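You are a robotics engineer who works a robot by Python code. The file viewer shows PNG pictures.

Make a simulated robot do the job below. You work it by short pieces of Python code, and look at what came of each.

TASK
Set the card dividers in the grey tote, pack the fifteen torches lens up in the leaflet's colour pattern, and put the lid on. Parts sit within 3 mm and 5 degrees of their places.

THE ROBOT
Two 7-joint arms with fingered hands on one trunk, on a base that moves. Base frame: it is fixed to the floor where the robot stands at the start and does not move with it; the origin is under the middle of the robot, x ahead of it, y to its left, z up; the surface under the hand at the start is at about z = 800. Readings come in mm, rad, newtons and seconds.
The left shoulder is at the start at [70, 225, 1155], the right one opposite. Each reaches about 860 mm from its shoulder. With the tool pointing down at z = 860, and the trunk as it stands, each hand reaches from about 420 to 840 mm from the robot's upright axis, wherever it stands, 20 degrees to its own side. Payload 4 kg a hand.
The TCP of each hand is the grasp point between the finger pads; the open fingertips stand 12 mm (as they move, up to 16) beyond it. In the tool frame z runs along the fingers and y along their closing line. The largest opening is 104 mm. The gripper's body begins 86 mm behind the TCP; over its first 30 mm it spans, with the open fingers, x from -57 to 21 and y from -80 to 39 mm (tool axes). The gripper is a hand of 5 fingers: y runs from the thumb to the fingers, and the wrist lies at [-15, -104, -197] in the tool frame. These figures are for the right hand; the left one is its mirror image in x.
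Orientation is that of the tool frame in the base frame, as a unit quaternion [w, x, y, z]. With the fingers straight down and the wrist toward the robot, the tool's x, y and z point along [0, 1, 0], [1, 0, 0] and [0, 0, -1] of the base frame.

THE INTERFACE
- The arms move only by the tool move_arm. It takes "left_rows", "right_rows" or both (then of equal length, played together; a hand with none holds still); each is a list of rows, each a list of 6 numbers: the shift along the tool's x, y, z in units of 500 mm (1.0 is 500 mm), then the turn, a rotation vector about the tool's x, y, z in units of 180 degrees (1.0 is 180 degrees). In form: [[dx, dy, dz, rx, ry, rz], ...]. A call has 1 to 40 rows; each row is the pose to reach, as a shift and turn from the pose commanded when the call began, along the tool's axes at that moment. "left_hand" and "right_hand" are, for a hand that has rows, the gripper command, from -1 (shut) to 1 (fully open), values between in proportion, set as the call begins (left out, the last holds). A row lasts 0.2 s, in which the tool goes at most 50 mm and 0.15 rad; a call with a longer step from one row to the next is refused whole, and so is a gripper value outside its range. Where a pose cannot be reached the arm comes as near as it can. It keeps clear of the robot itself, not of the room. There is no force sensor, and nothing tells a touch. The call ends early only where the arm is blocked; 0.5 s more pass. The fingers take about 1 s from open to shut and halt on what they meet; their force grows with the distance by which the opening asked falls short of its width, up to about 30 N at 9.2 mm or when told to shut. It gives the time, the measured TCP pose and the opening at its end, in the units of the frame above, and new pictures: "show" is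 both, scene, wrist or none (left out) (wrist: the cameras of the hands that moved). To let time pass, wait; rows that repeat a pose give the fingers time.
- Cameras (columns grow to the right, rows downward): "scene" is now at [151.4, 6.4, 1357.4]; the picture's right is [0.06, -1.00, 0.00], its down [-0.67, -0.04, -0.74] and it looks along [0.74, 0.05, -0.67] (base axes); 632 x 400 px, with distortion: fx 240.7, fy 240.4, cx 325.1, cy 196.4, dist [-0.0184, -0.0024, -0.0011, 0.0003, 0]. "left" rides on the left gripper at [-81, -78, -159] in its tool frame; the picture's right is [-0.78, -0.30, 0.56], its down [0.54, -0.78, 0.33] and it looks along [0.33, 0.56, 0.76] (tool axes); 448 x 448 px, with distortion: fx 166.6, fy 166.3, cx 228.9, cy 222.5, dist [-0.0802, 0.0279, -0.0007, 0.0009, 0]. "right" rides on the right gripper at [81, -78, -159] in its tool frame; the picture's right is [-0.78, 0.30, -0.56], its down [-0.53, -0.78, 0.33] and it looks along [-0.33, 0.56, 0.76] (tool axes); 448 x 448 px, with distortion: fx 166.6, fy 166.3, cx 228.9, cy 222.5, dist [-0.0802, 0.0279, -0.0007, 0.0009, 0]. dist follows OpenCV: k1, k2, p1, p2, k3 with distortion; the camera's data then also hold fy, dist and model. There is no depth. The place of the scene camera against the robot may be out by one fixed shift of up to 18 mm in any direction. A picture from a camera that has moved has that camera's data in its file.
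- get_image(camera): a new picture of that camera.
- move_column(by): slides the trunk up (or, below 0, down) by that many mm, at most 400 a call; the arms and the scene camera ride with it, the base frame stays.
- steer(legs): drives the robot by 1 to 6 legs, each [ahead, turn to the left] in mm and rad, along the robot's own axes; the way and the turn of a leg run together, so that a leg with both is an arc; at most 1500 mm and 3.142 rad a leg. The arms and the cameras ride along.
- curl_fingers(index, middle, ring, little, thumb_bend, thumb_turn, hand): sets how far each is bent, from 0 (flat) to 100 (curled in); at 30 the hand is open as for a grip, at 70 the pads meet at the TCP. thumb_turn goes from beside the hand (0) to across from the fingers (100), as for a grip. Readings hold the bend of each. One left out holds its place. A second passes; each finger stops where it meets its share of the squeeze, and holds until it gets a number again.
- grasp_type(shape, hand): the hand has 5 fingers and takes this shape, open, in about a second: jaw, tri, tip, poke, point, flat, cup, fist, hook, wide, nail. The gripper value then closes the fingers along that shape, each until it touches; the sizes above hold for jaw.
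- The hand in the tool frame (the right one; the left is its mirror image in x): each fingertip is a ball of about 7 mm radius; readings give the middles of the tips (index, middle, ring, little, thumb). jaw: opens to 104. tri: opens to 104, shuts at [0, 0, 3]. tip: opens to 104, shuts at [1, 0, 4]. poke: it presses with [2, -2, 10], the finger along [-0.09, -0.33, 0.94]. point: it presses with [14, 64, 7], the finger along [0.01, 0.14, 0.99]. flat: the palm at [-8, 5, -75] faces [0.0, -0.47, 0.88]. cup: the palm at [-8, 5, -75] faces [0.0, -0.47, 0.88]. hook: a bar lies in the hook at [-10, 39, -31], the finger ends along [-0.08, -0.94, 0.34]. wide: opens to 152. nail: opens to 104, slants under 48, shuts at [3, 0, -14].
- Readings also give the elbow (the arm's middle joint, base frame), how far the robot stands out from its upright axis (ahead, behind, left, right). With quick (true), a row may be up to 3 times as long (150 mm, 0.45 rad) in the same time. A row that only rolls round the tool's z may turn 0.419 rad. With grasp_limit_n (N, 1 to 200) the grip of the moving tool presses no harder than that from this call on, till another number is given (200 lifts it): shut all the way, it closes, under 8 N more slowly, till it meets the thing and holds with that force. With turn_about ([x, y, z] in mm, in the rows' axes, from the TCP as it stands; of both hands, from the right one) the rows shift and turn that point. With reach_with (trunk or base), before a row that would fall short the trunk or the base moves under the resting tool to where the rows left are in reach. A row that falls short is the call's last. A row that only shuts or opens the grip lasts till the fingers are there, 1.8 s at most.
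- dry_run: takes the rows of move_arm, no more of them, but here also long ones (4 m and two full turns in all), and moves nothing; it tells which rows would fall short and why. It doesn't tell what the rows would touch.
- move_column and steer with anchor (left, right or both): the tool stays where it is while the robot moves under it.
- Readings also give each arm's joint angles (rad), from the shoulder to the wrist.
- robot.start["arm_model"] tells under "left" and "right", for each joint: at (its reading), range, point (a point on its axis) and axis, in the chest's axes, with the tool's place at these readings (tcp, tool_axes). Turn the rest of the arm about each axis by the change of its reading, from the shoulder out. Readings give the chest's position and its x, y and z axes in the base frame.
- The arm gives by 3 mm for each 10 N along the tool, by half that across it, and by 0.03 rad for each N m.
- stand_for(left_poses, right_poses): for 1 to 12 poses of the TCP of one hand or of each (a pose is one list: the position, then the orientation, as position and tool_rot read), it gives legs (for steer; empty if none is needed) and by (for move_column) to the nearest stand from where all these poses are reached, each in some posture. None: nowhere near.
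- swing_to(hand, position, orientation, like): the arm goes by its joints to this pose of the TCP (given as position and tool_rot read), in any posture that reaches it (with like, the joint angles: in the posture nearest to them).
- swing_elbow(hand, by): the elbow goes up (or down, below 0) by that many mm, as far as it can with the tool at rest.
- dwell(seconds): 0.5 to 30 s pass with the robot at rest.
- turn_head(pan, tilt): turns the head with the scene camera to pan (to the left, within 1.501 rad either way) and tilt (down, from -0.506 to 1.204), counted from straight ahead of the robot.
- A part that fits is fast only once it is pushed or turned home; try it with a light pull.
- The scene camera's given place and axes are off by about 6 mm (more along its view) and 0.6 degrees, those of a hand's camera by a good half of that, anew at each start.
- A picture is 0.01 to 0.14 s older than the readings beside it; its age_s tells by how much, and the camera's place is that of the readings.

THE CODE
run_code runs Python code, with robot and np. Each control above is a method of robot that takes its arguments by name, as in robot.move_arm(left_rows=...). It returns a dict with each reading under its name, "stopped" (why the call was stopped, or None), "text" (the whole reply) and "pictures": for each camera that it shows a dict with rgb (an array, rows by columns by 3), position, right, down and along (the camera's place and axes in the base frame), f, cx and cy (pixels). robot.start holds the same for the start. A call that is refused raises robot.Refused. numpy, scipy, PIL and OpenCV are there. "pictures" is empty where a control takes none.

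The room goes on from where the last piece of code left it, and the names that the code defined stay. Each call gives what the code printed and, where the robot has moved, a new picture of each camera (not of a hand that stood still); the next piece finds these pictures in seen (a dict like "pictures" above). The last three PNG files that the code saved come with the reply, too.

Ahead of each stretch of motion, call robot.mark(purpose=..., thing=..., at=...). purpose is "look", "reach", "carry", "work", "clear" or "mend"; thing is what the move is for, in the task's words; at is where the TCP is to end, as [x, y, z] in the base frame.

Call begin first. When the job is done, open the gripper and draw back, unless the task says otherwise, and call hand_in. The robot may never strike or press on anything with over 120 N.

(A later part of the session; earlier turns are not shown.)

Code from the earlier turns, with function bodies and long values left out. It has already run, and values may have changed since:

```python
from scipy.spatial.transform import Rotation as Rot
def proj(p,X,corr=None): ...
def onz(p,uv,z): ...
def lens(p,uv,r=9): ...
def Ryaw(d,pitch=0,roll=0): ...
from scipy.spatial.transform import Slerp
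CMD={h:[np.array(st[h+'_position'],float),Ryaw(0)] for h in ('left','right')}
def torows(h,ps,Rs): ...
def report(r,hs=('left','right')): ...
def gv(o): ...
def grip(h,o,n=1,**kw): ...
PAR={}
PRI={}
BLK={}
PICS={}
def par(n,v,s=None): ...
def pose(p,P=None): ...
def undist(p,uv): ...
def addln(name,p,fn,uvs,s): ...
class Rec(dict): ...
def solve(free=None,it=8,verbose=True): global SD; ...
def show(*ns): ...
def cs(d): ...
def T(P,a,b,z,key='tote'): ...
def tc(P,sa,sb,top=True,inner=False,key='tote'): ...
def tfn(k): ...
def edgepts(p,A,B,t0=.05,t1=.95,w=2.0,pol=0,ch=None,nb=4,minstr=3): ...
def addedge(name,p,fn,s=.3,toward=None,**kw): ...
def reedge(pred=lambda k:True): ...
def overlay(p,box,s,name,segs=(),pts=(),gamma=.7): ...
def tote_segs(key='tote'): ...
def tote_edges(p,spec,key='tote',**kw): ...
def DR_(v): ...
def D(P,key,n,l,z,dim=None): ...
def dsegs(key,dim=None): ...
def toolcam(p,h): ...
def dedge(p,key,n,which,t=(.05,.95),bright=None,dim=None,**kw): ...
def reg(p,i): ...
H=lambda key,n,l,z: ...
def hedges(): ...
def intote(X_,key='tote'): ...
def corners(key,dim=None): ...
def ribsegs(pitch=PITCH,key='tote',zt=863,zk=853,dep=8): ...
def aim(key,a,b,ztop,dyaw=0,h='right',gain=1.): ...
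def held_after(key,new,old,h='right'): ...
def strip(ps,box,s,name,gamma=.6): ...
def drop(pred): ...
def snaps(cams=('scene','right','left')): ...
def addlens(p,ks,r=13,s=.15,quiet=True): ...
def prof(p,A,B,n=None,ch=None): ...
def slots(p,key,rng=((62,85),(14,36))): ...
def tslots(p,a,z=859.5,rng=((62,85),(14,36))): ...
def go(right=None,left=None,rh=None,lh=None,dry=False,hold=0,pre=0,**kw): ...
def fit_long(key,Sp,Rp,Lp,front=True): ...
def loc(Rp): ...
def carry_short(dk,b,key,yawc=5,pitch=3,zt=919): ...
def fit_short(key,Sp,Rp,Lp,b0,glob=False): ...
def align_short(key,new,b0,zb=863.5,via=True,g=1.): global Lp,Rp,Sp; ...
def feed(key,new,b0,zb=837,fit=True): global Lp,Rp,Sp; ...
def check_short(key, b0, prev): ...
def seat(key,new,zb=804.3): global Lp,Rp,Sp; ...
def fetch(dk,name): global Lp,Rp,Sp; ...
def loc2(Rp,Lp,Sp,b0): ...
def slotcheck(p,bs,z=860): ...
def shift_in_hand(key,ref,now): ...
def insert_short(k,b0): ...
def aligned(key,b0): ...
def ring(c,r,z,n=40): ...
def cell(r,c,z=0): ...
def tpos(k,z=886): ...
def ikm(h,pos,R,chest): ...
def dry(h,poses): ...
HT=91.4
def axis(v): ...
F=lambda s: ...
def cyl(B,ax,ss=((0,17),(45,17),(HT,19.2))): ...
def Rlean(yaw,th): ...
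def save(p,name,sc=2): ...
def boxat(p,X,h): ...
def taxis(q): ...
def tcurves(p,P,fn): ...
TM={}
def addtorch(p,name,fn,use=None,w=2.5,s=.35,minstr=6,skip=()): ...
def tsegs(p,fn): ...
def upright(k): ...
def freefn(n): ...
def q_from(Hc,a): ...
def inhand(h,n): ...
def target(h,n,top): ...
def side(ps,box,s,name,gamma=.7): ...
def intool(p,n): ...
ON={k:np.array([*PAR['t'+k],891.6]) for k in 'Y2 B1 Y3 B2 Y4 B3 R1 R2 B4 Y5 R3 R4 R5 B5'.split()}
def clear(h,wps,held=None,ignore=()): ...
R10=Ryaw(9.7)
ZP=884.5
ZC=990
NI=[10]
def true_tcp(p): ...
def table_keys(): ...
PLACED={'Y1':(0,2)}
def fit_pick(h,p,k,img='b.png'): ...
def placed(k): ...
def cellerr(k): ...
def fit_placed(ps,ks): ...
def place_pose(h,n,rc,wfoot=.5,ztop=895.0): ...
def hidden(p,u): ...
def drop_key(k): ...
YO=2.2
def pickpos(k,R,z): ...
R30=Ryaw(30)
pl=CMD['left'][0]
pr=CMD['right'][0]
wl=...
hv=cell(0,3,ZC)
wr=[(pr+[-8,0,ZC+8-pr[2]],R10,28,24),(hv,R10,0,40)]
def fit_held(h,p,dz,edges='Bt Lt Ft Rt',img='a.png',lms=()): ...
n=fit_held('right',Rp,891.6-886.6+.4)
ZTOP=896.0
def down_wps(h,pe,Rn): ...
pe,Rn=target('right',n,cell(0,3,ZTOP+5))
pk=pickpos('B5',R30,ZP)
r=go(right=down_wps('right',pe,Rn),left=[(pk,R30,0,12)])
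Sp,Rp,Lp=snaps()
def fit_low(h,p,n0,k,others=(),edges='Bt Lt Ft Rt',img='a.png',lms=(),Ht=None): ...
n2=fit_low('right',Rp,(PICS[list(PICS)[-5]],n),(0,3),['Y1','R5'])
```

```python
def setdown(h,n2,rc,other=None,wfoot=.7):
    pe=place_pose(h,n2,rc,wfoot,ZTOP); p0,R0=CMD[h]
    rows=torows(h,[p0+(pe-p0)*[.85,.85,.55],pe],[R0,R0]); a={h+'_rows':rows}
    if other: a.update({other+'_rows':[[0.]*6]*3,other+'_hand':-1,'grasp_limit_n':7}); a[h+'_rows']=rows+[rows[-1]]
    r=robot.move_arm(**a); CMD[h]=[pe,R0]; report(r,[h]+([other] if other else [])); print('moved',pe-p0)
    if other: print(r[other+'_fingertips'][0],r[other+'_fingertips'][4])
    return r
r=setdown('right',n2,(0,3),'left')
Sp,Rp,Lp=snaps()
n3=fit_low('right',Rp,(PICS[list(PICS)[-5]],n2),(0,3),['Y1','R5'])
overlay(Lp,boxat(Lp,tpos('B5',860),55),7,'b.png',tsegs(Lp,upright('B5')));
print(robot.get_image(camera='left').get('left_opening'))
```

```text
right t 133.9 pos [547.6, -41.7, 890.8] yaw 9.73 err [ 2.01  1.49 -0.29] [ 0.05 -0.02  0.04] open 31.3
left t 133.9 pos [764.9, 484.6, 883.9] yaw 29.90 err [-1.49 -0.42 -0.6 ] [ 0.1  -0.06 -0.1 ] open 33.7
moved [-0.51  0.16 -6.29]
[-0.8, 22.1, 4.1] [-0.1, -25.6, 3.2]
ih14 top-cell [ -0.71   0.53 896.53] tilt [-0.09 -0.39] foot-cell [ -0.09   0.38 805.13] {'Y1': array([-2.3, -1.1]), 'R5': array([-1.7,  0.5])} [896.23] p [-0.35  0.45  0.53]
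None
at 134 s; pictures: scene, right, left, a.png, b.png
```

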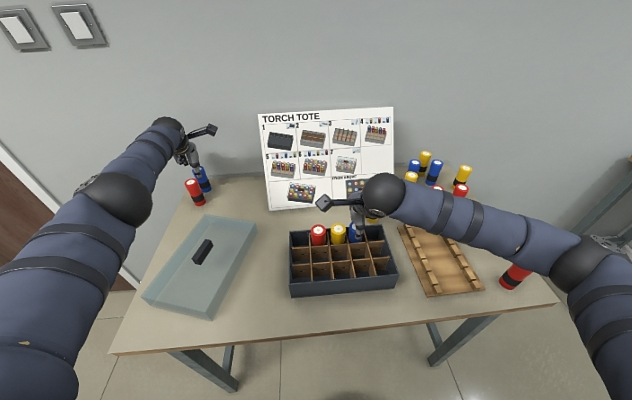

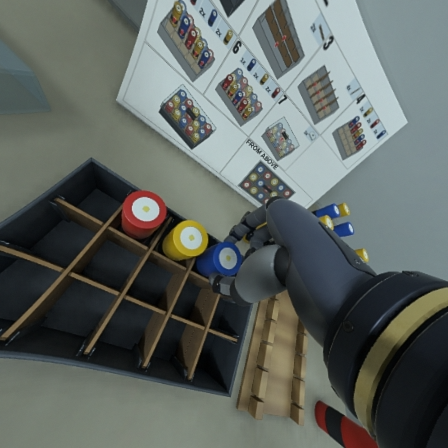

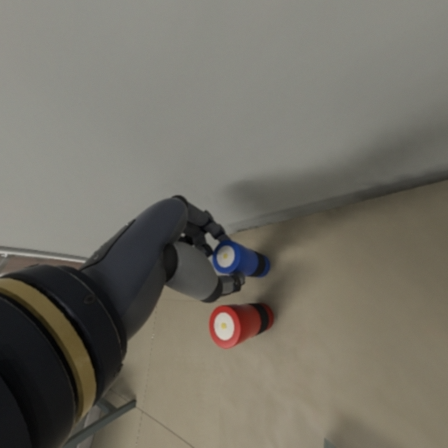

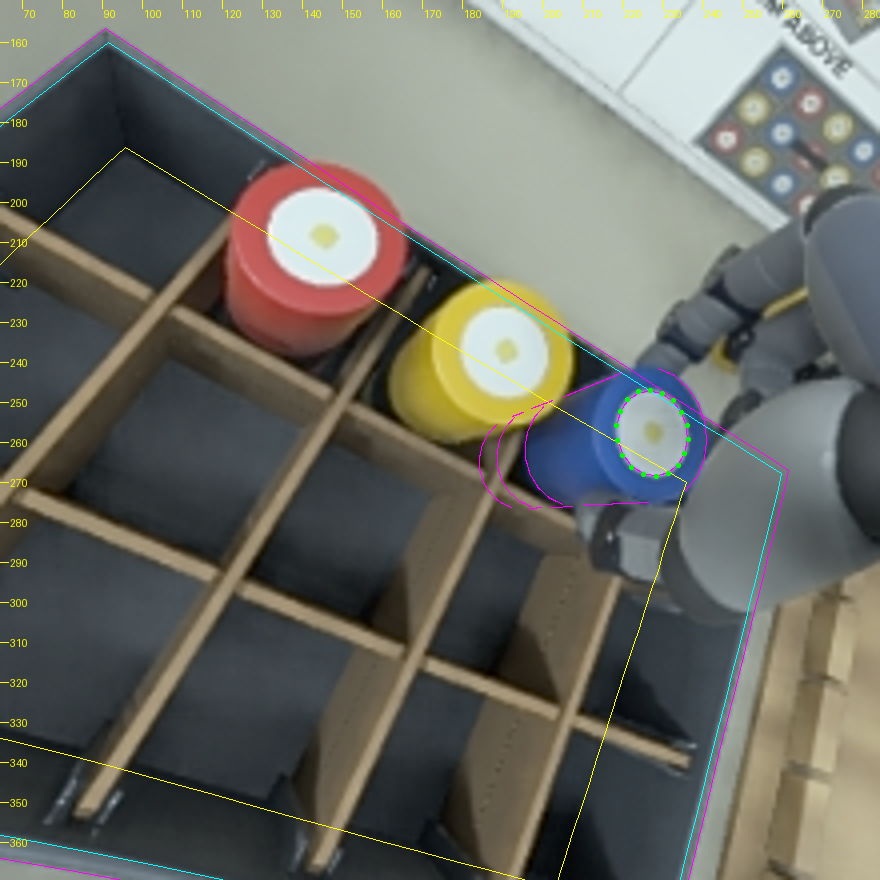

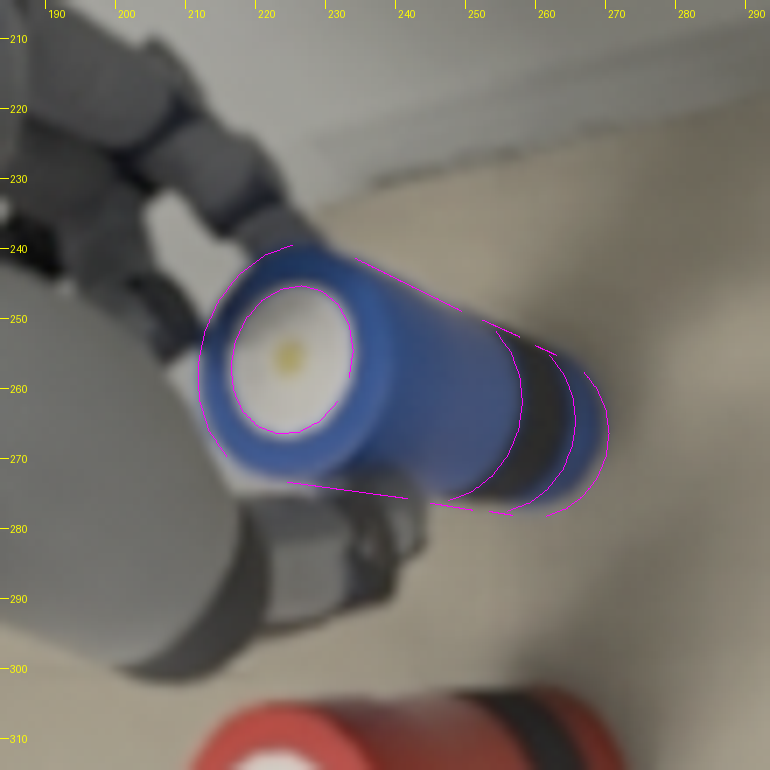

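```python
PLACED['B4']=(0,3); ON['B4']=cell(0,3,896); HELD={'left':'B5'}
for k in PLACED: ON[k][2]=896.2
pr,R0=CMD['right']; py=np.array([*PAR['PY1'],889.])+R10[:,1]*YO
wr=[(np.array([pr[0],pr[1],922]),R0,12,14),(np.array([py[0],py[1],922]),R10,12,16),(py,R10,0,12)]
clear('right',wr)
robot.mark(purpose='mend',thing='yellow torch, centre it in its cell',at=[float(x) for x in py])
r=go(right=wr,rh=gv(52),pre=1)
r=grip('right',0,grasp_limit_n=7)
Sp,Rp,Lp=snaps()
drop_key('PY1'); PRI['p_'+Rp['id']][1][:3]=1.1
for it in range(3):
    tote_edges(Rp,'Bt Lt Ft Rt',t0=.08,t1=.92,nb=8)
    for j in ('Y1','R5'): addtorch(Rp,'P'+j,placed(j),w=2.5,use=('lens',),s=.4,minstr=12)
    solve(free=['p_'+Rp['id'],'PY1'],verbose=False)
print(cellerr('Y1'),PAR['PY1']-cell(0,2)[:2])
overlay(Rp,(65,150,285,370),4,'a.png',tsegs(Rp,placed('Y1'))+tote_segs(),TM[(Rp['id'],'PY1')]);
```

```text
right clear {'Y1': (6.4, 's0', 7), 'B4': (6.8, 's0', 0)}
8 rows
right t 136.9 pos [538.1, 5.0, 888.2] yaw 9.66 err [ 1.07  1.45 -0.8 ] [ 0.06  0.25 -0.04] open 52.8
right t 138.4 pos [538.1, 5.1, 888.3] yaw 9.82 err [ 1.07  1.55 -0.7 ] [0.06 0.25 0.12] open 33.2
[59.0, 96.0, 98.0, 99.0, 56.0, 100.0] [[0.2, 21.3, 4.4], [-7.8, -3.1, -51.1], [-25.2, -7.4, -60.2], [-36.1, -7.7, -66.3], [-0.5, -26.1, 3.6]]
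[-1.7 -1.1] [-1.53 -1.33]
at 138 s; pictures: scene, right, a.png
```

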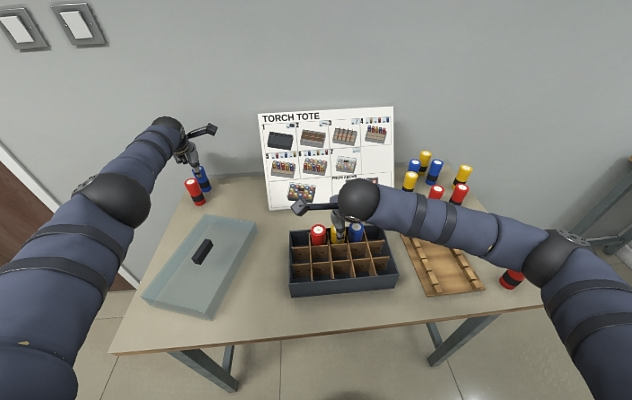

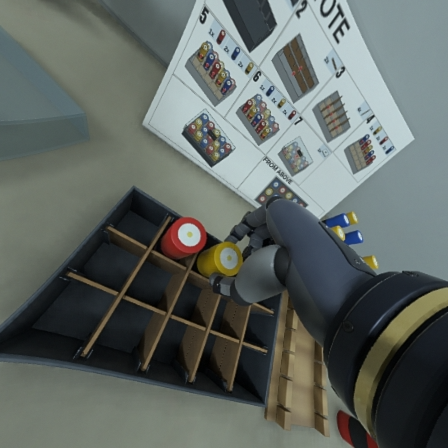

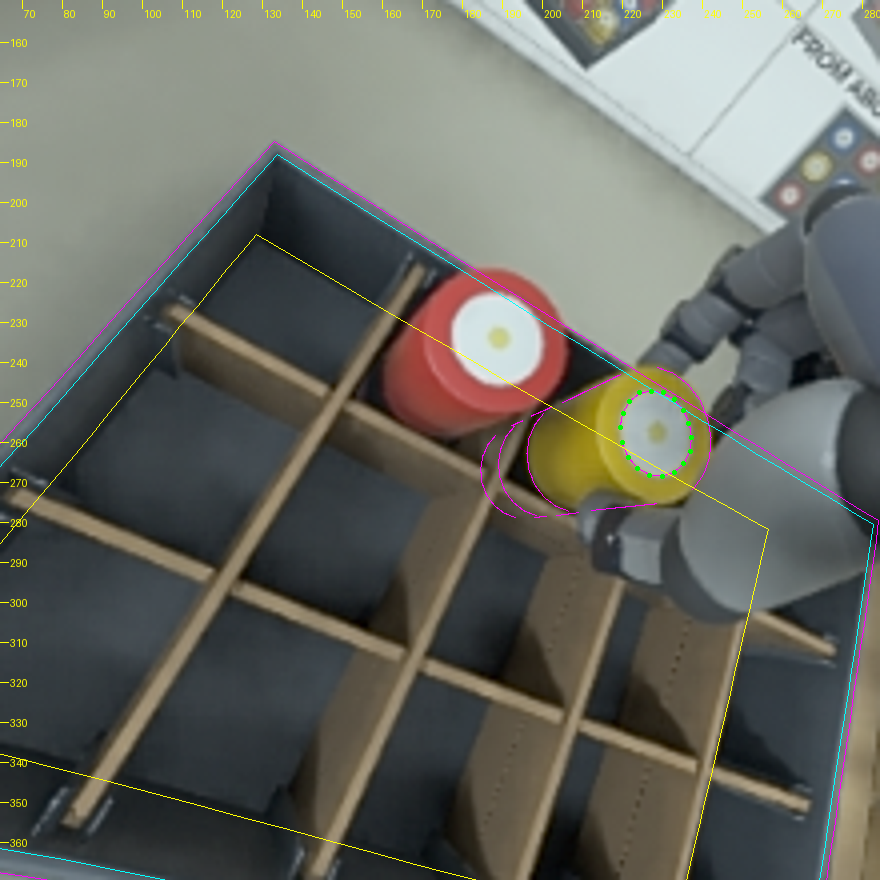

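```python
p0,R0=CMD['right']; dl=np.array([2.0,1.4,0])
r=robot.move_arm(right_rows=torows('right',[p0+[0,0,3.5],p0+dl+[0,0,4],p0+dl+[0,0,1.5],p0+dl],[R0]*4)); CMD['right']=[p0+dl,R0]; report(r,['right'])
Sp,Rp,Lp=snaps()
drop_key('PY1'); PRI['p_'+Rp['id']][1][:3]=1.1
for it in range(3):
    tote_edges(Rp,'Bt Lt Ft Rt',t0=.08,t1=.92,nb=8)
    for j in ('Y1','R5'): addtorch(Rp,'P'+j,placed(j),w=2.5,use=('lens',),s=.4,minstr=12)
    solve(free=['p_'+Rp['id'],'PY1'],verbose=False)
print(cellerr('Y1')); drop_key('PY1')
def leave_wps(h,k,Rk,via=None,zc=958):
    p0,R0=CMD[h]; a=pickpos(k,Rk,zc); w=[(np.array([p0[0],p0[1],950.]),R0,26,18)]
    if via is not None: w.append((np.array(via,float),Slerp([0,1],Rot.from_matrix([R0,Rk]))(.5).as_matrix(),80,42))
    return w+[(a,Rk,28,40),(pickpos(k,Rk,925),Rk,0,18)]
def carry_wps(h,rc,Rc,via=None,z=998):
    p0,R0=CMD[h]; w=[(np.array([p0[0],p0[1],z+2.]),R0,26,24)]
    if via is not None: w.append((np.array(via,float),Slerp([0,1],Rot.from_matrix([R0,Rc]))(.5).as_matrix(),80,42))
    return w+[(cell(*rc,ZC+2),Rc,0,40)]
wr=leave_wps('right','R2',R10); wl=carry_wps('left',(0,0),R10,via=(610,300,998))
clear('right',wr); clear('left',wl,held='B5'); go(right=wr,left=wl,dry=True);
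```

```text
right t 139.5 pos [539.5, 6.7, 888.1] yaw 9.82 err [ 0.47  1.75 -0.9 ] [0.06 0.25 0.12] open 33.3
[-0.3  0.2]
right clear {'Y1': (5.4, 's1', 0), 'R2': (25.2, 's1', 15), 'B4': (27.0, 's5', 0)}
left clear {'R4': (9.4, 's7', 0), 'R5': (16.1, 'torch', 17)}
18 rows every row is in reach
at 140 s; pictures: scene
```

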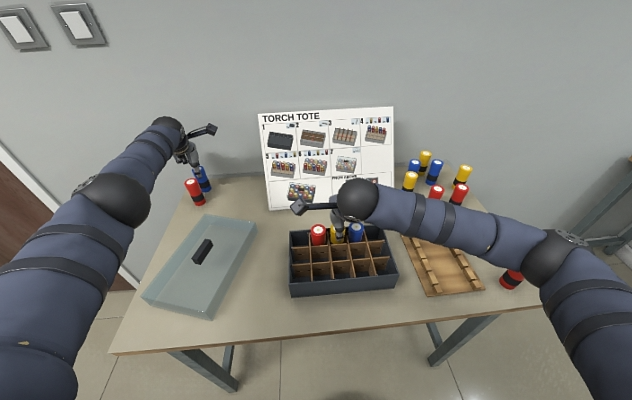

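```python
robot.mark(purpose='carry',thing='blue torch, back row',at=[float(x) for x in cell(0,0,888)])
r=go(right=wr,left=wl,rh=gv(52),pre=1); print(r['left_fingertips'][0],r['left_fingertips'][4])
Sp,Rp,Lp=snaps(); Hp=Lp
n=fit_held('left',Lp,891.6-884.0)
addlens(Sp,['R3','R4','Y2'],r=7); tote_edges(Sp,'Ft Fb Rt',t0=.1,t1=.9,nb=8)
fit_placed([Lp],['Y1','R5','B4'])
e=fit_pick('right',Rp,'R2')
```

```text
18 rows
right t 144.7 pos [729.2, -368.1, 924.4] yaw 9.82 err [-0.64 -0.13 -0.6 ] [0.06 0.25 0.12] open 51.7
left t 144.7 pos [520.2, 102.3, 989.3] yaw 9.66 err [-0.29  1.05 -2.7 ] [-0.16 -0.01 -0.04] open 32.8
[-0.8, 22.1, 4.1] [-0.1, -25.6, 3.2]
ih15 top-cmd [-1.45  1.3   5.21] tilt [-0.21 -0.41] foot-cmd [ -0.79   0.96 -86.18] tcp-cmd [-0.8   1.17 -3.24]
{'Y1': array([0. , 1.2]), 'R5': array([-1.7,  0.5]), 'B4': array([-1.3,  2.3])} zP [896.44] [0.21]
R2 at [ 727.87 -368.43] true tcp-cmd [-1.31  1.   -1.46] rot [ 0.21  0.15 -0.02] torch-tcp [-0.67 -1.47] seen ['B1:', 'Y3:', 'B2:', 'Y4:', 'B3:', 'R1:', 'R2:']
at 145 s; pictures: scene, right, left, a.png, b.png
```

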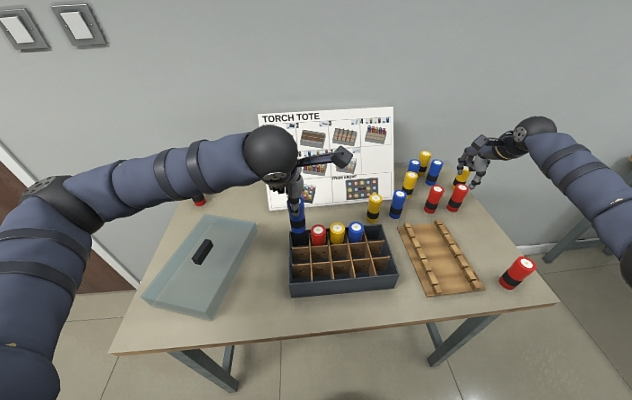

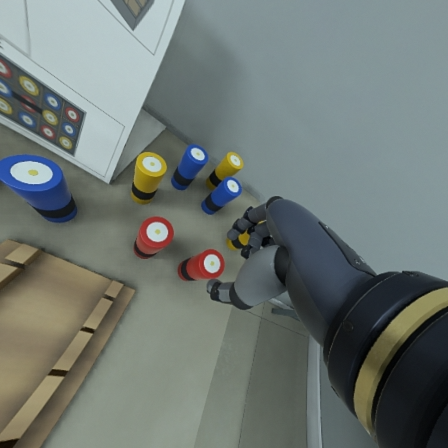

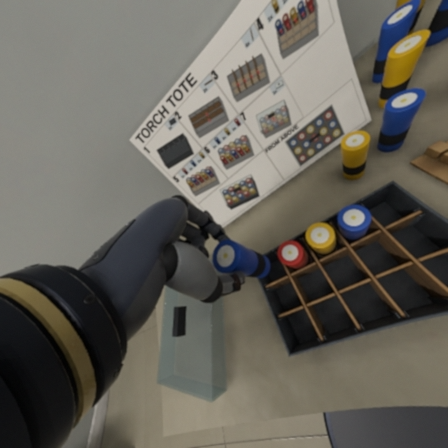

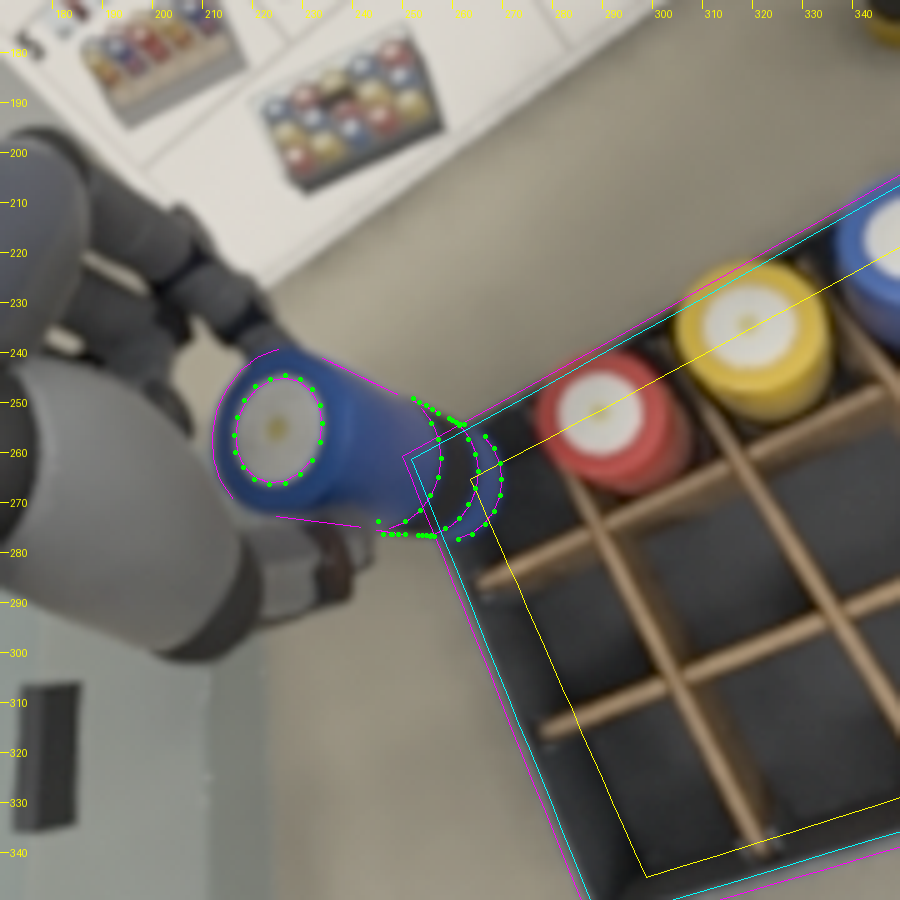

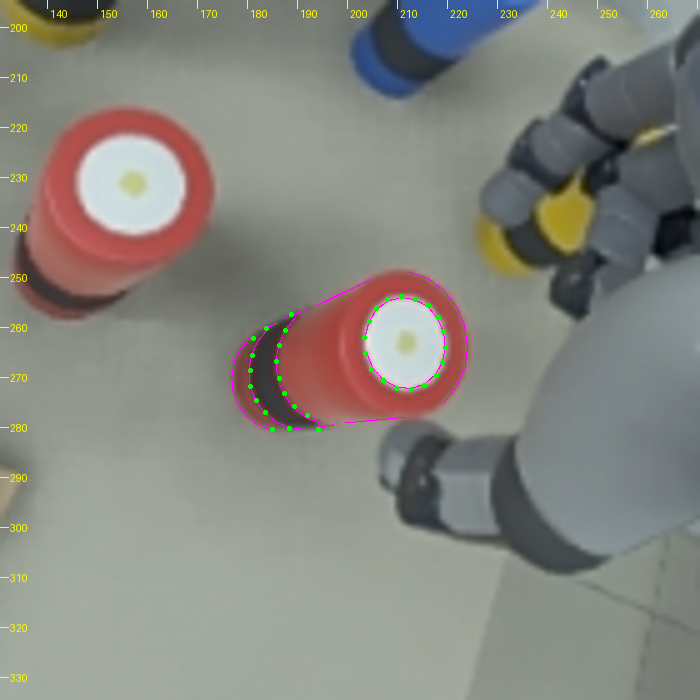

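```python
ZTOP=896.1
def A1(h,n,rc,what,o=None,k=None,others=(),dp=(0,0,0),**kw):
    global Sp,Rp,Lp,Hp
    pe,Rn=target(h,n,cell(*rc,ZTOP+5)); W={h:down_wps(h,pe,Rn)}
    if o: Ro=CMD[o][1]; W[o]=[(pickpos(k,Ro,ZP)+dp,Ro,0,12)]; clear(o,W[o])
    clear(h,W[h],ignore=[HELD.get(h)])
    robot.mark(purpose='carry',thing=what,at=[float(x) for x in pe-[0,0,5]])
    r=go(**W); H0=Hp
    Sp,Rp,Lp=snaps(); Hp=Rp if h=='right' else Lp
    n2=fit_low(h,Hp,(H0,n),rc,others,**kw)
    if o: Q=Rp if o=='right' else Lp; overlay(Q,boxat(Q,tpos(k,860),55),6,'b.png',tsegs(Q,upright(k)))
    return n2
n2=A1('left',n,(0,0),'blue torch into the back row; right hand to a red torch','right','R2',['R5','Y1','B4'])
```

```text
right clear {'R2': (5.1, 's1', 3)}
left clear {}
7 rows
right t 146.5 pos [731.4, -366.3, 884.8] yaw 9.82 err [1.37 1.76 0.3 ] [0.06 0.25 0.12] open 51.7
left t 146.5 pos [524.0, 99.2, 896.6] yaw 9.82 err [ 2.1  -0.77  0.73] [-0.08 -0.07  0.12] open 32.8
ih16 top-cell [  0.88  -1.9  903.56] tilt [ 0.19 -0.23] foot-cell [  1.25  -1.59 812.16] {'R5': array([-1.8,  0.5]), 'Y1': array([-0.1,  1.2]), 'B4': array([-1.4,  2.4])} [896.66] p [ 0.27 -0.15  0.08]
at 146 s; pictures: scene, right, left, a.png, b.png
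```

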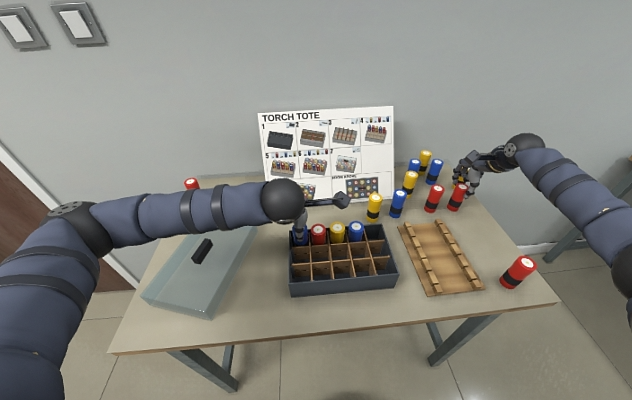

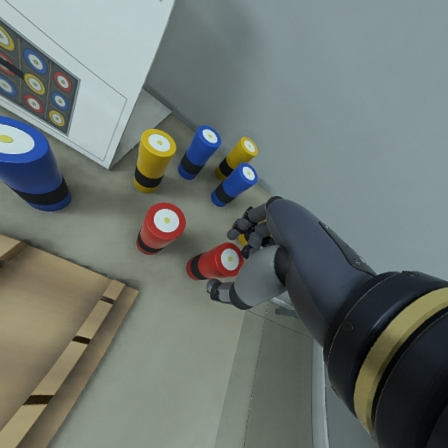

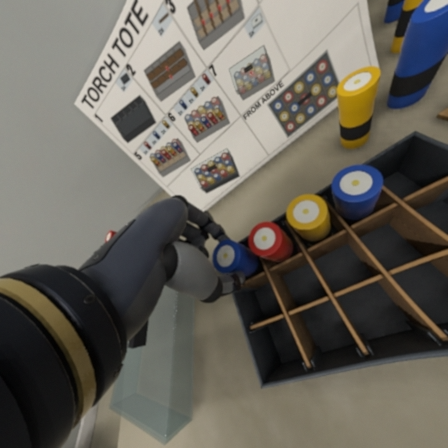

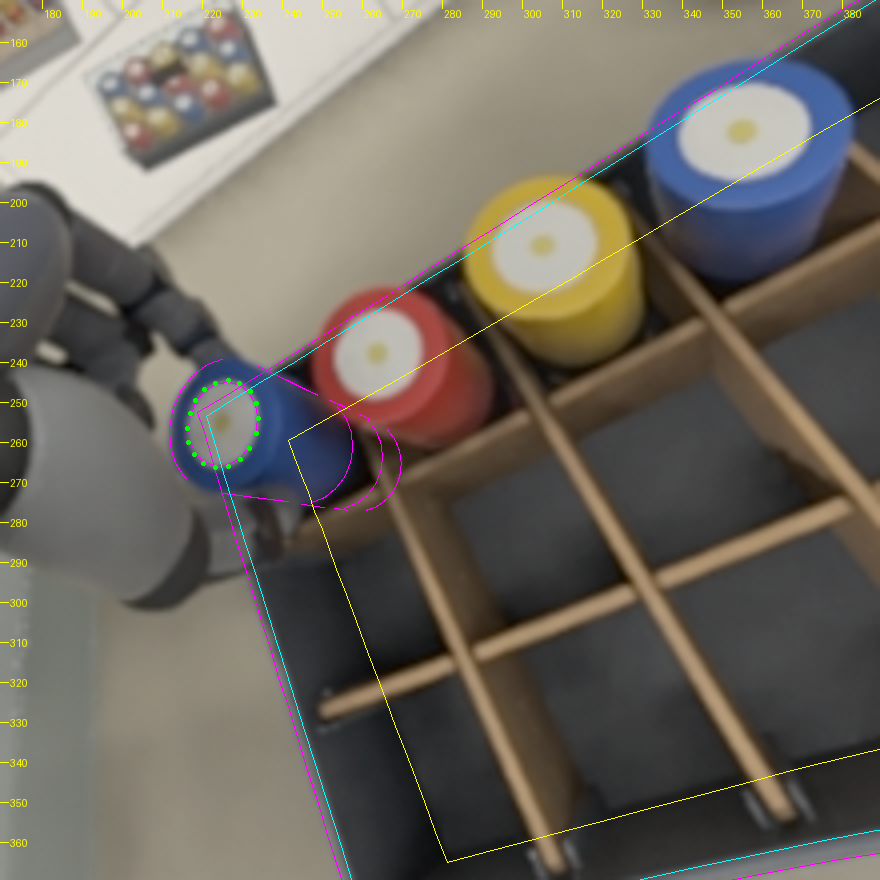

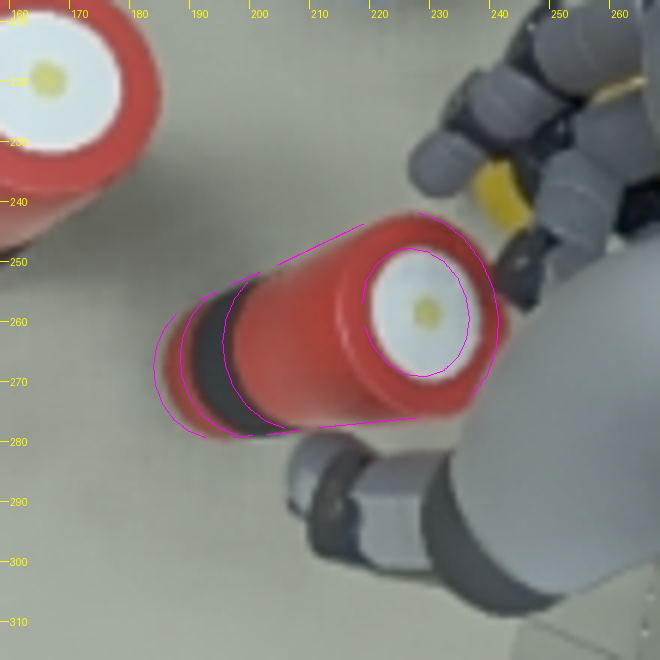

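```python
par('dv',[24.5,-24.5,73.5,24.5,-24.5,-73.5,860.],[.6]*6+[1.])
def divfn(i,seg):
    if i<2: 
        b0=(2-seg)*49.; return lambda P:(T(P,P['dv'][i],b0-17,P['dv'][6]),T(P,P['dv'][i],b0+17,P['dv'][6]))
    a0=(1-seg)*49.; return lambda P:(T(P,a0-15,P['dv'][i],P['dv'][6]),T(P,a0+15,P['dv'][i],P['dv'][6]))
def divsegs(): return [(*divfn(i,s)(PAR),(255,0,0)) for i in range(6) for s in range(5 if i<2 else 3)]
overlay(Lp,(200,140,440,380),5,'a.png',divsegs()+sum([ring(cell(0,c),11.7,896.3) for c in range(4)],[]));
Q=PICS['R52']; print(list(PICS)[-18:]); overlay(Q,(30,140,270,380),5,'b.png',divsegs()+sum([ring(cell(0,c),11.7,896.3) for c in range(4)],[]));
```

```text
['S54', 'R54', 'L54', 'S55', 'R55', 'L55', 'S56', 'R56', 'L56', 'S57', 'R57', 'L57', 'S58', 'R58', 'L58', 'S59', 'R59', 'L59']
at 146 s; pictures: a.png, b.png
```

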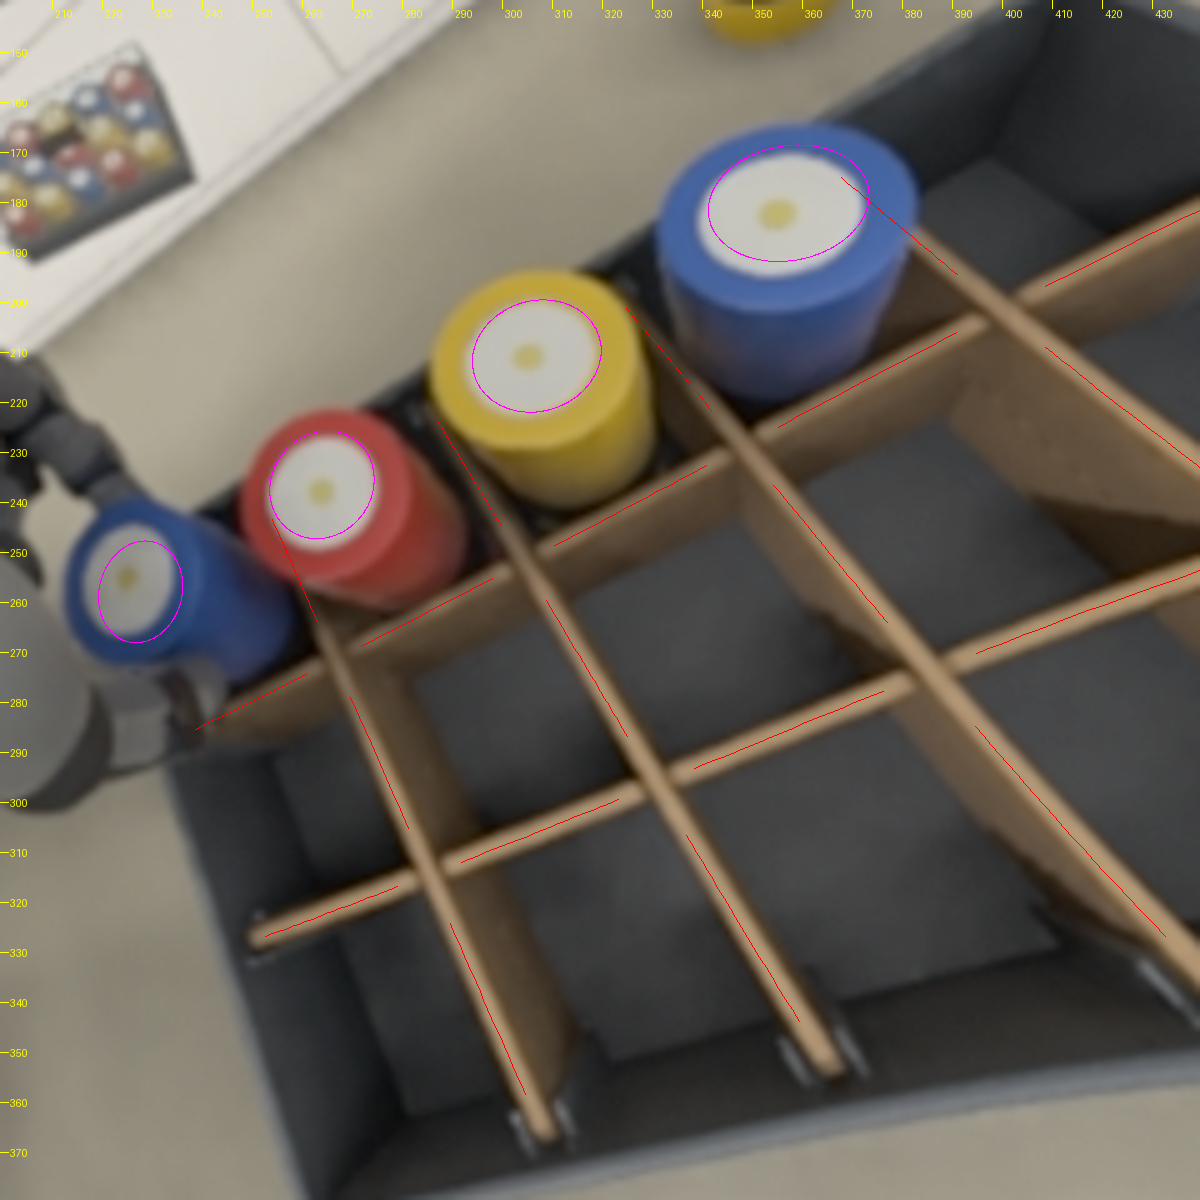

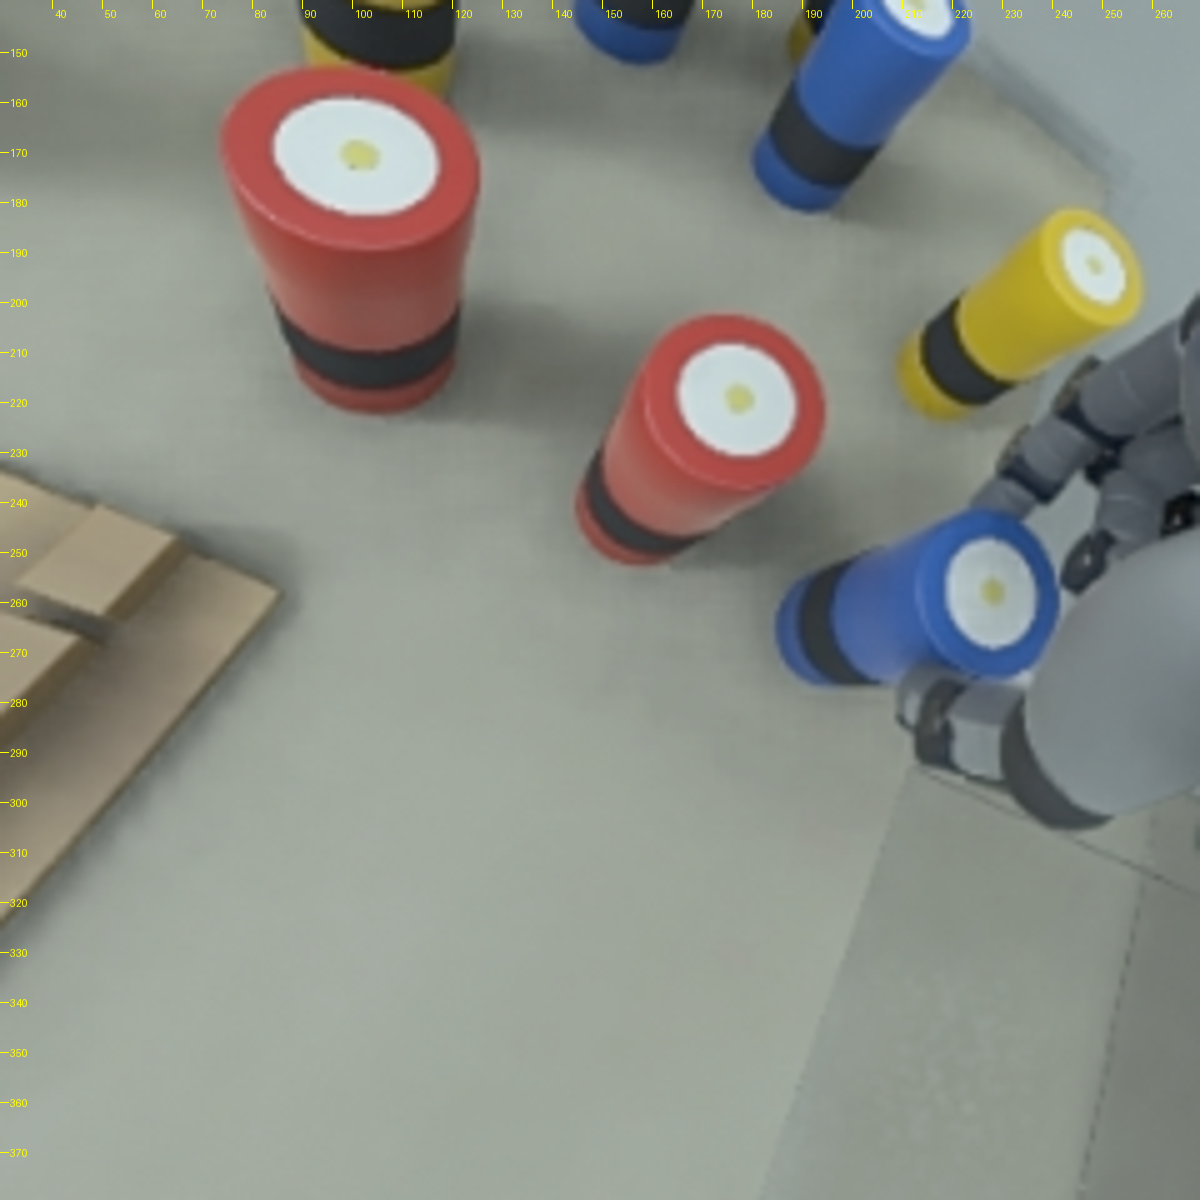

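```python
par('dt',[3.15],[.4])
def occl(p,X):
    # is X hidden by a packed/held torch or by the hand?
    t,R=pose(p); u=proj(p,X)
    if (X-t)@R[:,2]<40 or not(8<u[0]<p['rgb'].shape[1]-8 and 8<u[1]<p['rgb'].shape[0]-8): return True
    if p['cam']!='scene':
        x=u[0] if p['cam']=='right' else 457-u[0]
        if x>200 and 190<u[1]<318 or (x>285 and u[1]>190 and x>285+(u[1]-318)*.35): return True
    for c,z0_,z1_ in p.get('occ',()):
        for z in np.linspace(max(z0_,X[2]+1),z1_,8):
            if z>t[2]: continue
            Q=X+(t-X)*(z-X[2])/(t[2]-X[2])
            if np.hypot(*(Q[:2]-c[:2]))<22: return True
    return False
def div_edges(p,s=.35):
    n=0
    for i in range(6):
        for seg in range(5 if i<2 else 3):
            A,B=divfn(i,seg)(PAR)
            if any(occl(p,A+(B-A)*t) for t in (0,.5,1)): continue
            nrm=cs(PAR['tote'][2])@np.array([1.,0,0] if i<2 else [0,1.,0]); es=[]
            for sg in (1,-1):
                fn=lambda P,i=i,seg=seg,sg=sg,nrm=nrm:tuple(X+sg*nrm*P['dt'][0]/2 for X in divfn(i,seg)(P))
                es.append(addedge('dv%d%d%d'%(i,seg,sg),p,fn,s=s,toward=-sg*nrm,w=1.5,nb=1,minstr=4))
            if not all(es):
                for sg in (1,-1): BLK.pop((p['id'],'dv%d%d%d'%(i,seg,sg)),None)
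            else: n+=1
    return n
def setocc(p,ks,held=None):
    p['occ']=[(cell(*PLACED[k]),804,897) for k in ks]
    if held is not None: p['occ'].append((held,held[2]-85,held[2]+10))
def stpos(p): return np.array(p['st'][p['cam']+'_position'])
use={'L49':['Y1'],'L50':['Y1','R5'],'L51':['Y1','R5'],'L52':['Y1','R5'],'R53':['Y1','R5'],'R54':['Y1','R5'],'R55':['Y1','R5'],'R56':['Y1','R5','B4'],'R57':['Y1','R5','B4'],'L58':['Y1','R5','B4'],'L59':['Y1','R5','B4']}
print({i:(stpos(PICS[i]) if i in PICS else None) for i in ['L48','L49','L50','L51','L52','R53','R54','R55','R56','R57','L58','L59']})
```

```text
{'L48': array([704.5, 412.9, 883.8]), 'L49': array([704.8, 412.8, 882.5]), 'L50': array([528.7,  53.3, 990.7]), 'L51': array([527.8,  53.9, 887.7]), 'L52': array([527.8,  53.7, 887.7]), 'R53': array([545.1, -43.5, 989. ]), 'R54': array([546.1, -42.2, 897.4]), 'R55': array([547.6, -41.7, 890.8]), 'R56': array([538.1,   5.1, 888.3]), 'R57': array([539.5,   6.7, 888.1]), 'L58': array([520.2, 102.3, 989.3]), 'L59': array([524. ,  99.2, 896.6])}
at 146 s; pictures: none, as the robot has not moved
```

```python
use={'L50':['Y1'],'L51':['Y1','R5'],'L52':['Y1','R5'],'R53':['Y1','R5'],'R54':['Y1','R5'],'R55':['Y1','R5'],'R56':['Y1','R5','B4'],'R57':['Y1','R5','B4'],'L58':['Y1','R5','B4'],'L59':['Y1','R5','B4']}
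par('PY1old',cell(0,2)[:2]+[-2,-1.4],[4,4]); PLACED['Y1old']=(0,2)
for it in range(2):
    for i,ks in use.items():
        p=PICS[i]; setocc(p,ks,stpos(p)); PRI['p_'+i][1][:3]=1.2; nn=div_edges(p)
        if i in('L50','L51','L52','R53','R54','R55'): addtorch(p,'PY1old',placed('Y1old'),w=2,use=('lens',),s=.4,minstr=12)
        if it: print(i,nn,end='; ')
    solve(free=['dv','dt','zP','PY1','PY1old','PR5','PB4']+['p_'+i for i in use],verbose=False)
print(); print(PAR['dv'],PAR['dt'],PAR['zP'],{k:cellerr(k) for k in PLACED})
for i in use: print(i,PAR['p_'+i][:3],PAR['p_'+i][3:]*1e3, 'rms',np.sqrt(np.mean(np.concatenate([np.atleast_1d(f(PAR)) for k,(f,s) in BLK.items() if k[0]==i and k[1][:2]=='dv'])**2)), {k[1]:round(float(np.mean(f(PAR))),2) for k,(f,s) in BLK.items() if k[0]==i and k[1][:2]=='te'})
for nn,rc in (('ih14',(0,3)),(n2,(0,0))):
    solve(free=[nn],verbose=False); print(nn,PAR[nn][:3]-cell(*rc))
```

```text
L50 19; L51 15; L52 15; R53 18; R54 15; R55 15; R56 14; R57 14; L58 17; L59 12; 
[ 24.49 -24.45  73.03  24.13 -24.81 -73.67 860.54] [3.31] [896.59] {'Y1': array([-0. ,  1.2]), 'R5': array([-1.8,  0.5]), 'B4': array([-1.3,  2.4]), 'Y1old': array([-2.5, -1. ])}
L50 [-0.19 -0.01  0.18] [-3.22 -0.71 -2.42] rms 0.2434606408719597 {'teBt': 0.25, 'teLt': -0.01, 'teFt': -0.09, 'teRt': 0.02}
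L51 [ 0.01 -0.31  0.58] [-3.03 -1.05 -1.43] rms 0.17199946435787025 {'teBt': 0.53, 'teFt': -0.07, 'teRt': 0.06, 'teLt': 0.18}
L52 [ 0.02 -0.26  0.53] [-2.89 -1.12 -1.47] rms 0.17155719665665728 {'teBt': 0.44, 'teFt': -0.07, 'teRt': 0.03, 'teLt': 0.35}
R53 [-0.66  1.1   0.55] [-0.41 -1.14 -0.57] rms 0.13323439368342233 {'teBt': 0.23, 'teLt': -0.03, 'teFt': -0.01, 'teRt': -0.03}
R54 [-1.09  0.39  0.54] [ 0.47 -1.12 -0.38] rms 0.17131541266726338 {'teBt': -0.52, 'teLt': 0.02, 'teFt': -0.01, 'teRt': -0.02}
R55 [-0.45  0.42  0.48] [ 0.27 -0.21 -0.71] rms 0.1670517170506608 {'teBt': 0.23, 'teLt': 0.05, 'teFt': -0.04, 'teRt': -0.11}
R56 [-0.22 -0.02 -1.05] [ 2.23 -3.08  0.96] rms 0.1834268898121283 {'teBt': 0.93, 'teLt': -0.05, 'teFt': 0.0, 'teRt': -0.08}
R57 [ 0.07 -0.67  0.59] [ 1.42 -0.87  1.34] rms 0.17849104030844312 {'teBt': 0.77, 'teLt': 0.0, 'teFt': -0.01, 'teRt': -0.06}
L58 [0.1  0.51 0.4 ] [-0.92  0.8  -2.03] rms 0.2270176234216204 {'teBt': 0.26, 'teLt': -0.04, 'teFt': -0.1, 'teRt': 0.02}
L59 [ 0.25 -0.09  0.09] [-3.68 -0.83 -1.5 ] rms 0.13676945808989766 {'teBt': 0.54, 'teLt': 0.25, 'teFt': -0.07, 'teRt': -0.03}
ih14 [ -0.71   0.59 896.56]
ih16 [  0.85  -1.87 903.54]
at 146 s; pictures: none, as the robot has not moved
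```

```python
def testfit(i,k):
    p=PICS[i]; par('tst',[*tpos(k,891.6),0,0],[4,4,.5,5,5])
    for it in range(4):
        addtorch(p,'tst',freefn('tst'),w=3 if it==0 else 1.8,use=('lens','a0','a1','a2','bd','lo')); solve(free=['tst'],verbose=False)
    BLK.pop((i,'tst:')); q=PAR['tst']; print(i,k,q[:3]-tpos(k,891.6),q[3:]); return p
for i,k in (('L48','R5'),('L49','R5'),('R51','B4'),('R52','B4'),('L54','B5'),('L55','B5'),('R59','R2')): testfit(i,k)
side([PICS[i] for i in ('R51','R52','R53')],(178,230,246,290),7,'a.png'); side([PICS[i] for i in ('R53','R54','R55')],(178,230,246,290),7,'b.png',gamma=.5)
for i in('S56','S57','S58','S59'):
    p=PICS[i]; addlens(p,['R3','Y2','B1'],r=7); tote_edges(p,'Ft Fb Lt Rt',t0=.1,t1=.9,nb=8); solve(free=['p_'+i],verbose=False)
    o=[]
    for k in('R5','Y1','B4'):
        g_=proj(p,cell(*PLACED[k],896.6)); q=lens(p,g_,8)
        o.append(None if q is None else np.round((cs(9.69).T@(onz(p,q,896.6)-cell(*PLACED[k])))[:2],1))
    print(i,o)
```

```text
L48 R5 [-0.36  0.13  0.79] [ 0.66 -0.57]
L49 R5 [-3.02  0.18  0.69] [ 0.8  -1.28]
R51 B4 [-0.17 -0.06  0.51] [-0.18 -0.24]
R52 B4 [-4.16 -1.05  0.53] [ 1.12 -1.84]
L54 B5 [1.22 0.32 0.45] [ 0.78 -0.33]
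L55 B5 [-0.19 -0.36  0.39] [ 1.07 -1.26]
R59 R2 [ 0.8  -1.69  0.47] [-0.11 -0.29]
S56 [array([-3. ,  0.5]), None, array([-2.9,  1.6])]
S57 [array([-2.9,  0.5]), array([3.4, 1.9]), array([-2.7,  1.8])]
S58 [array([-2.6,  0.4]), array([-1. ,  0.9]), array([-2.4,  2.1])]
S59 [array([-2.7,  0.3]), array([-0.9,  0.8]), array([-2.4,  2.1])]
at 146 s; pictures: a.png, b.png
```

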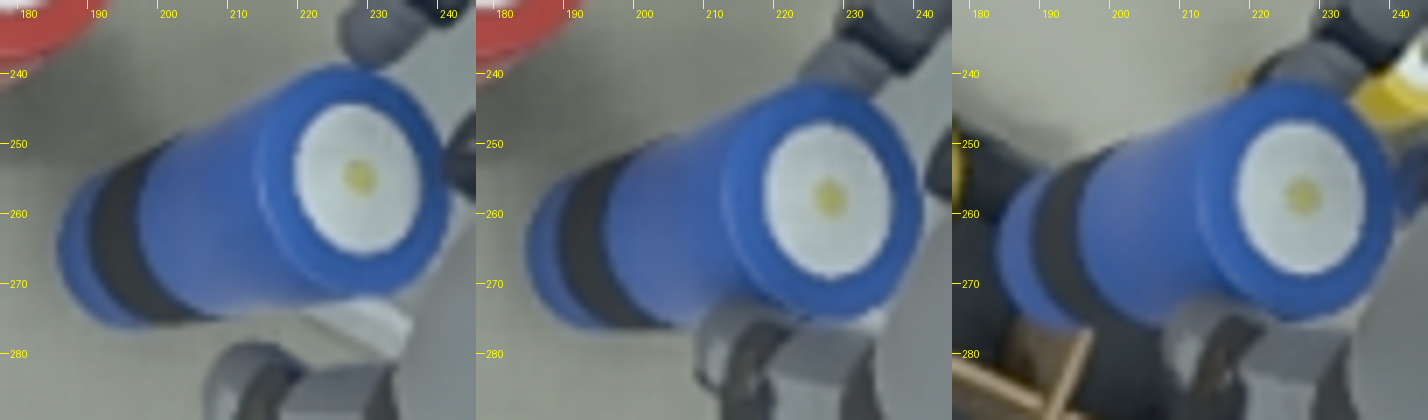

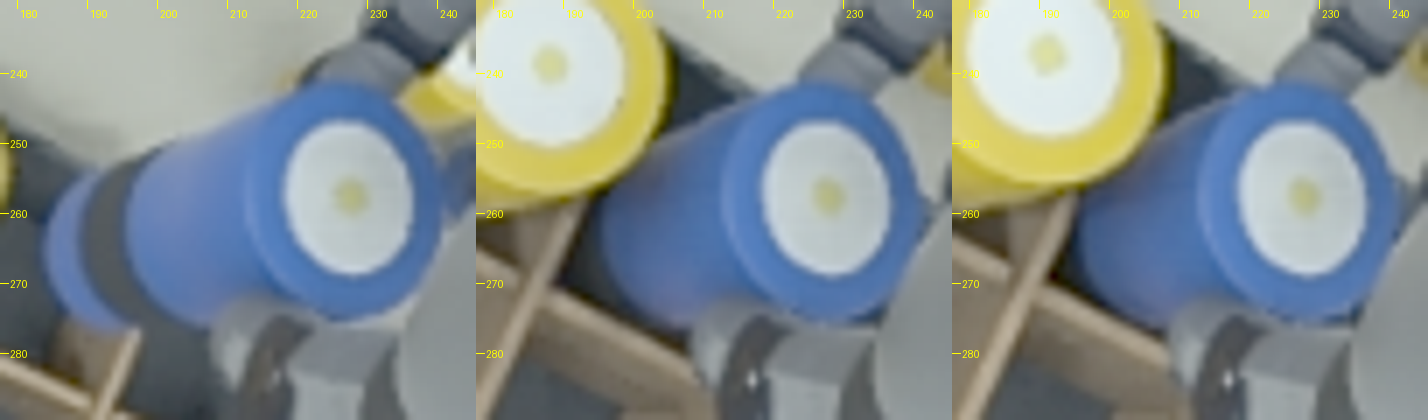

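```python
ZTOP=896.4; PAR[n2][3:]+=[-.55,.35]
r=setdown('left',n2,(0,0),'right')
def check_placed(h,p,ks,img='a.png',lms=()):
    PRI['p_'+p['id']][1][:3]=1.2; setocc(p,[k for k in PLACED if k!='Y1old'])
    for k in ks:
        if 'P'+k not in PAR: par('P'+k,cell(*PLACED[k])[:2],[4,4])
    for it in range(3):
        tote_edges(p,'Lt Ft Rt',t0=.08,t1=.92,nb=8); div_edges(p)
        for k in ks:
            if not hidden(p,proj(p,placed(k)(PAR)[0])): addtorch(p,'P'+k,placed(k),w=3 if it==0 else 1.8,use=('lens',),s=.4,minstr=12)
        solve(free=['p_'+p['id']]+['P'+k for k in ks],verbose=False)
    print({k:cellerr(k) for k in ks})
    if img: overlay(p,(170,150,390,370) if h=='left' else (65,150,285,370),4,img,divsegs()+sum([ring(cell(*PLACED[k]),11.7,896.6) for k in ks],[]),TM[(p['id'],'P'+ks[0])])
def release(h,k,rc,others=(),o=52):
    global Sp,Rp,Lp
    PLACED[k]=rc; ON[k]=cell(*rc,896.6); HELD.pop(h,None)
    robot.mark(purpose='clear',thing='torch in its cell',at=[float(x) for x in CMD[h][0]])
    r=robot.move_arm(**{h+'_rows':[[0.]*6],h+'_hand':gv(o)}); report(r,[h])
    Sp,Rp,Lp=snaps(); check_placed(h,Rp if h=='right' else Lp,[k,*others])
PLACED.pop('Y1old'); drop_key('PY1old')
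HELD['right']='R2'
release('left','B5',(0,0),['R5','Y1','B4'])
overlay(Rp,boxat(Rp,tpos('R2',860),55),6,'b.png',tsegs(Rp,upright('R2')));
```

```text
left t 147.5 pos [521.4, 101.9, 889.1] yaw 9.82 err [ 0.22 -0.35  0.37] [-0.08 -0.07  0.12] open 32.8
right t 147.5 pos [731.2, -366.6, 885.2] yaw 9.82 err [1.17 1.46 0.7 ] [0.06 0.25 0.12] open 33.6
moved [-0.73  2.28 -7.14]
[0.4, 23.9, 4.6] [0.5, -26.4, 2.8]
left t 149.2 pos [521.7, 101.7, 889.1] yaw 9.82 err [ 0.52 -0.55  0.37] [-0.08 -0.07  0.12] open 50.7
{'B5': array([-1.6,  0.5]), 'R5': array([-1.8,  0.5]), 'Y1': array([-0.1,  1.2]), 'B4': array([-1.4,  2.4])}
at 149 s; pictures: scene, right, left, a.png, b.png
```

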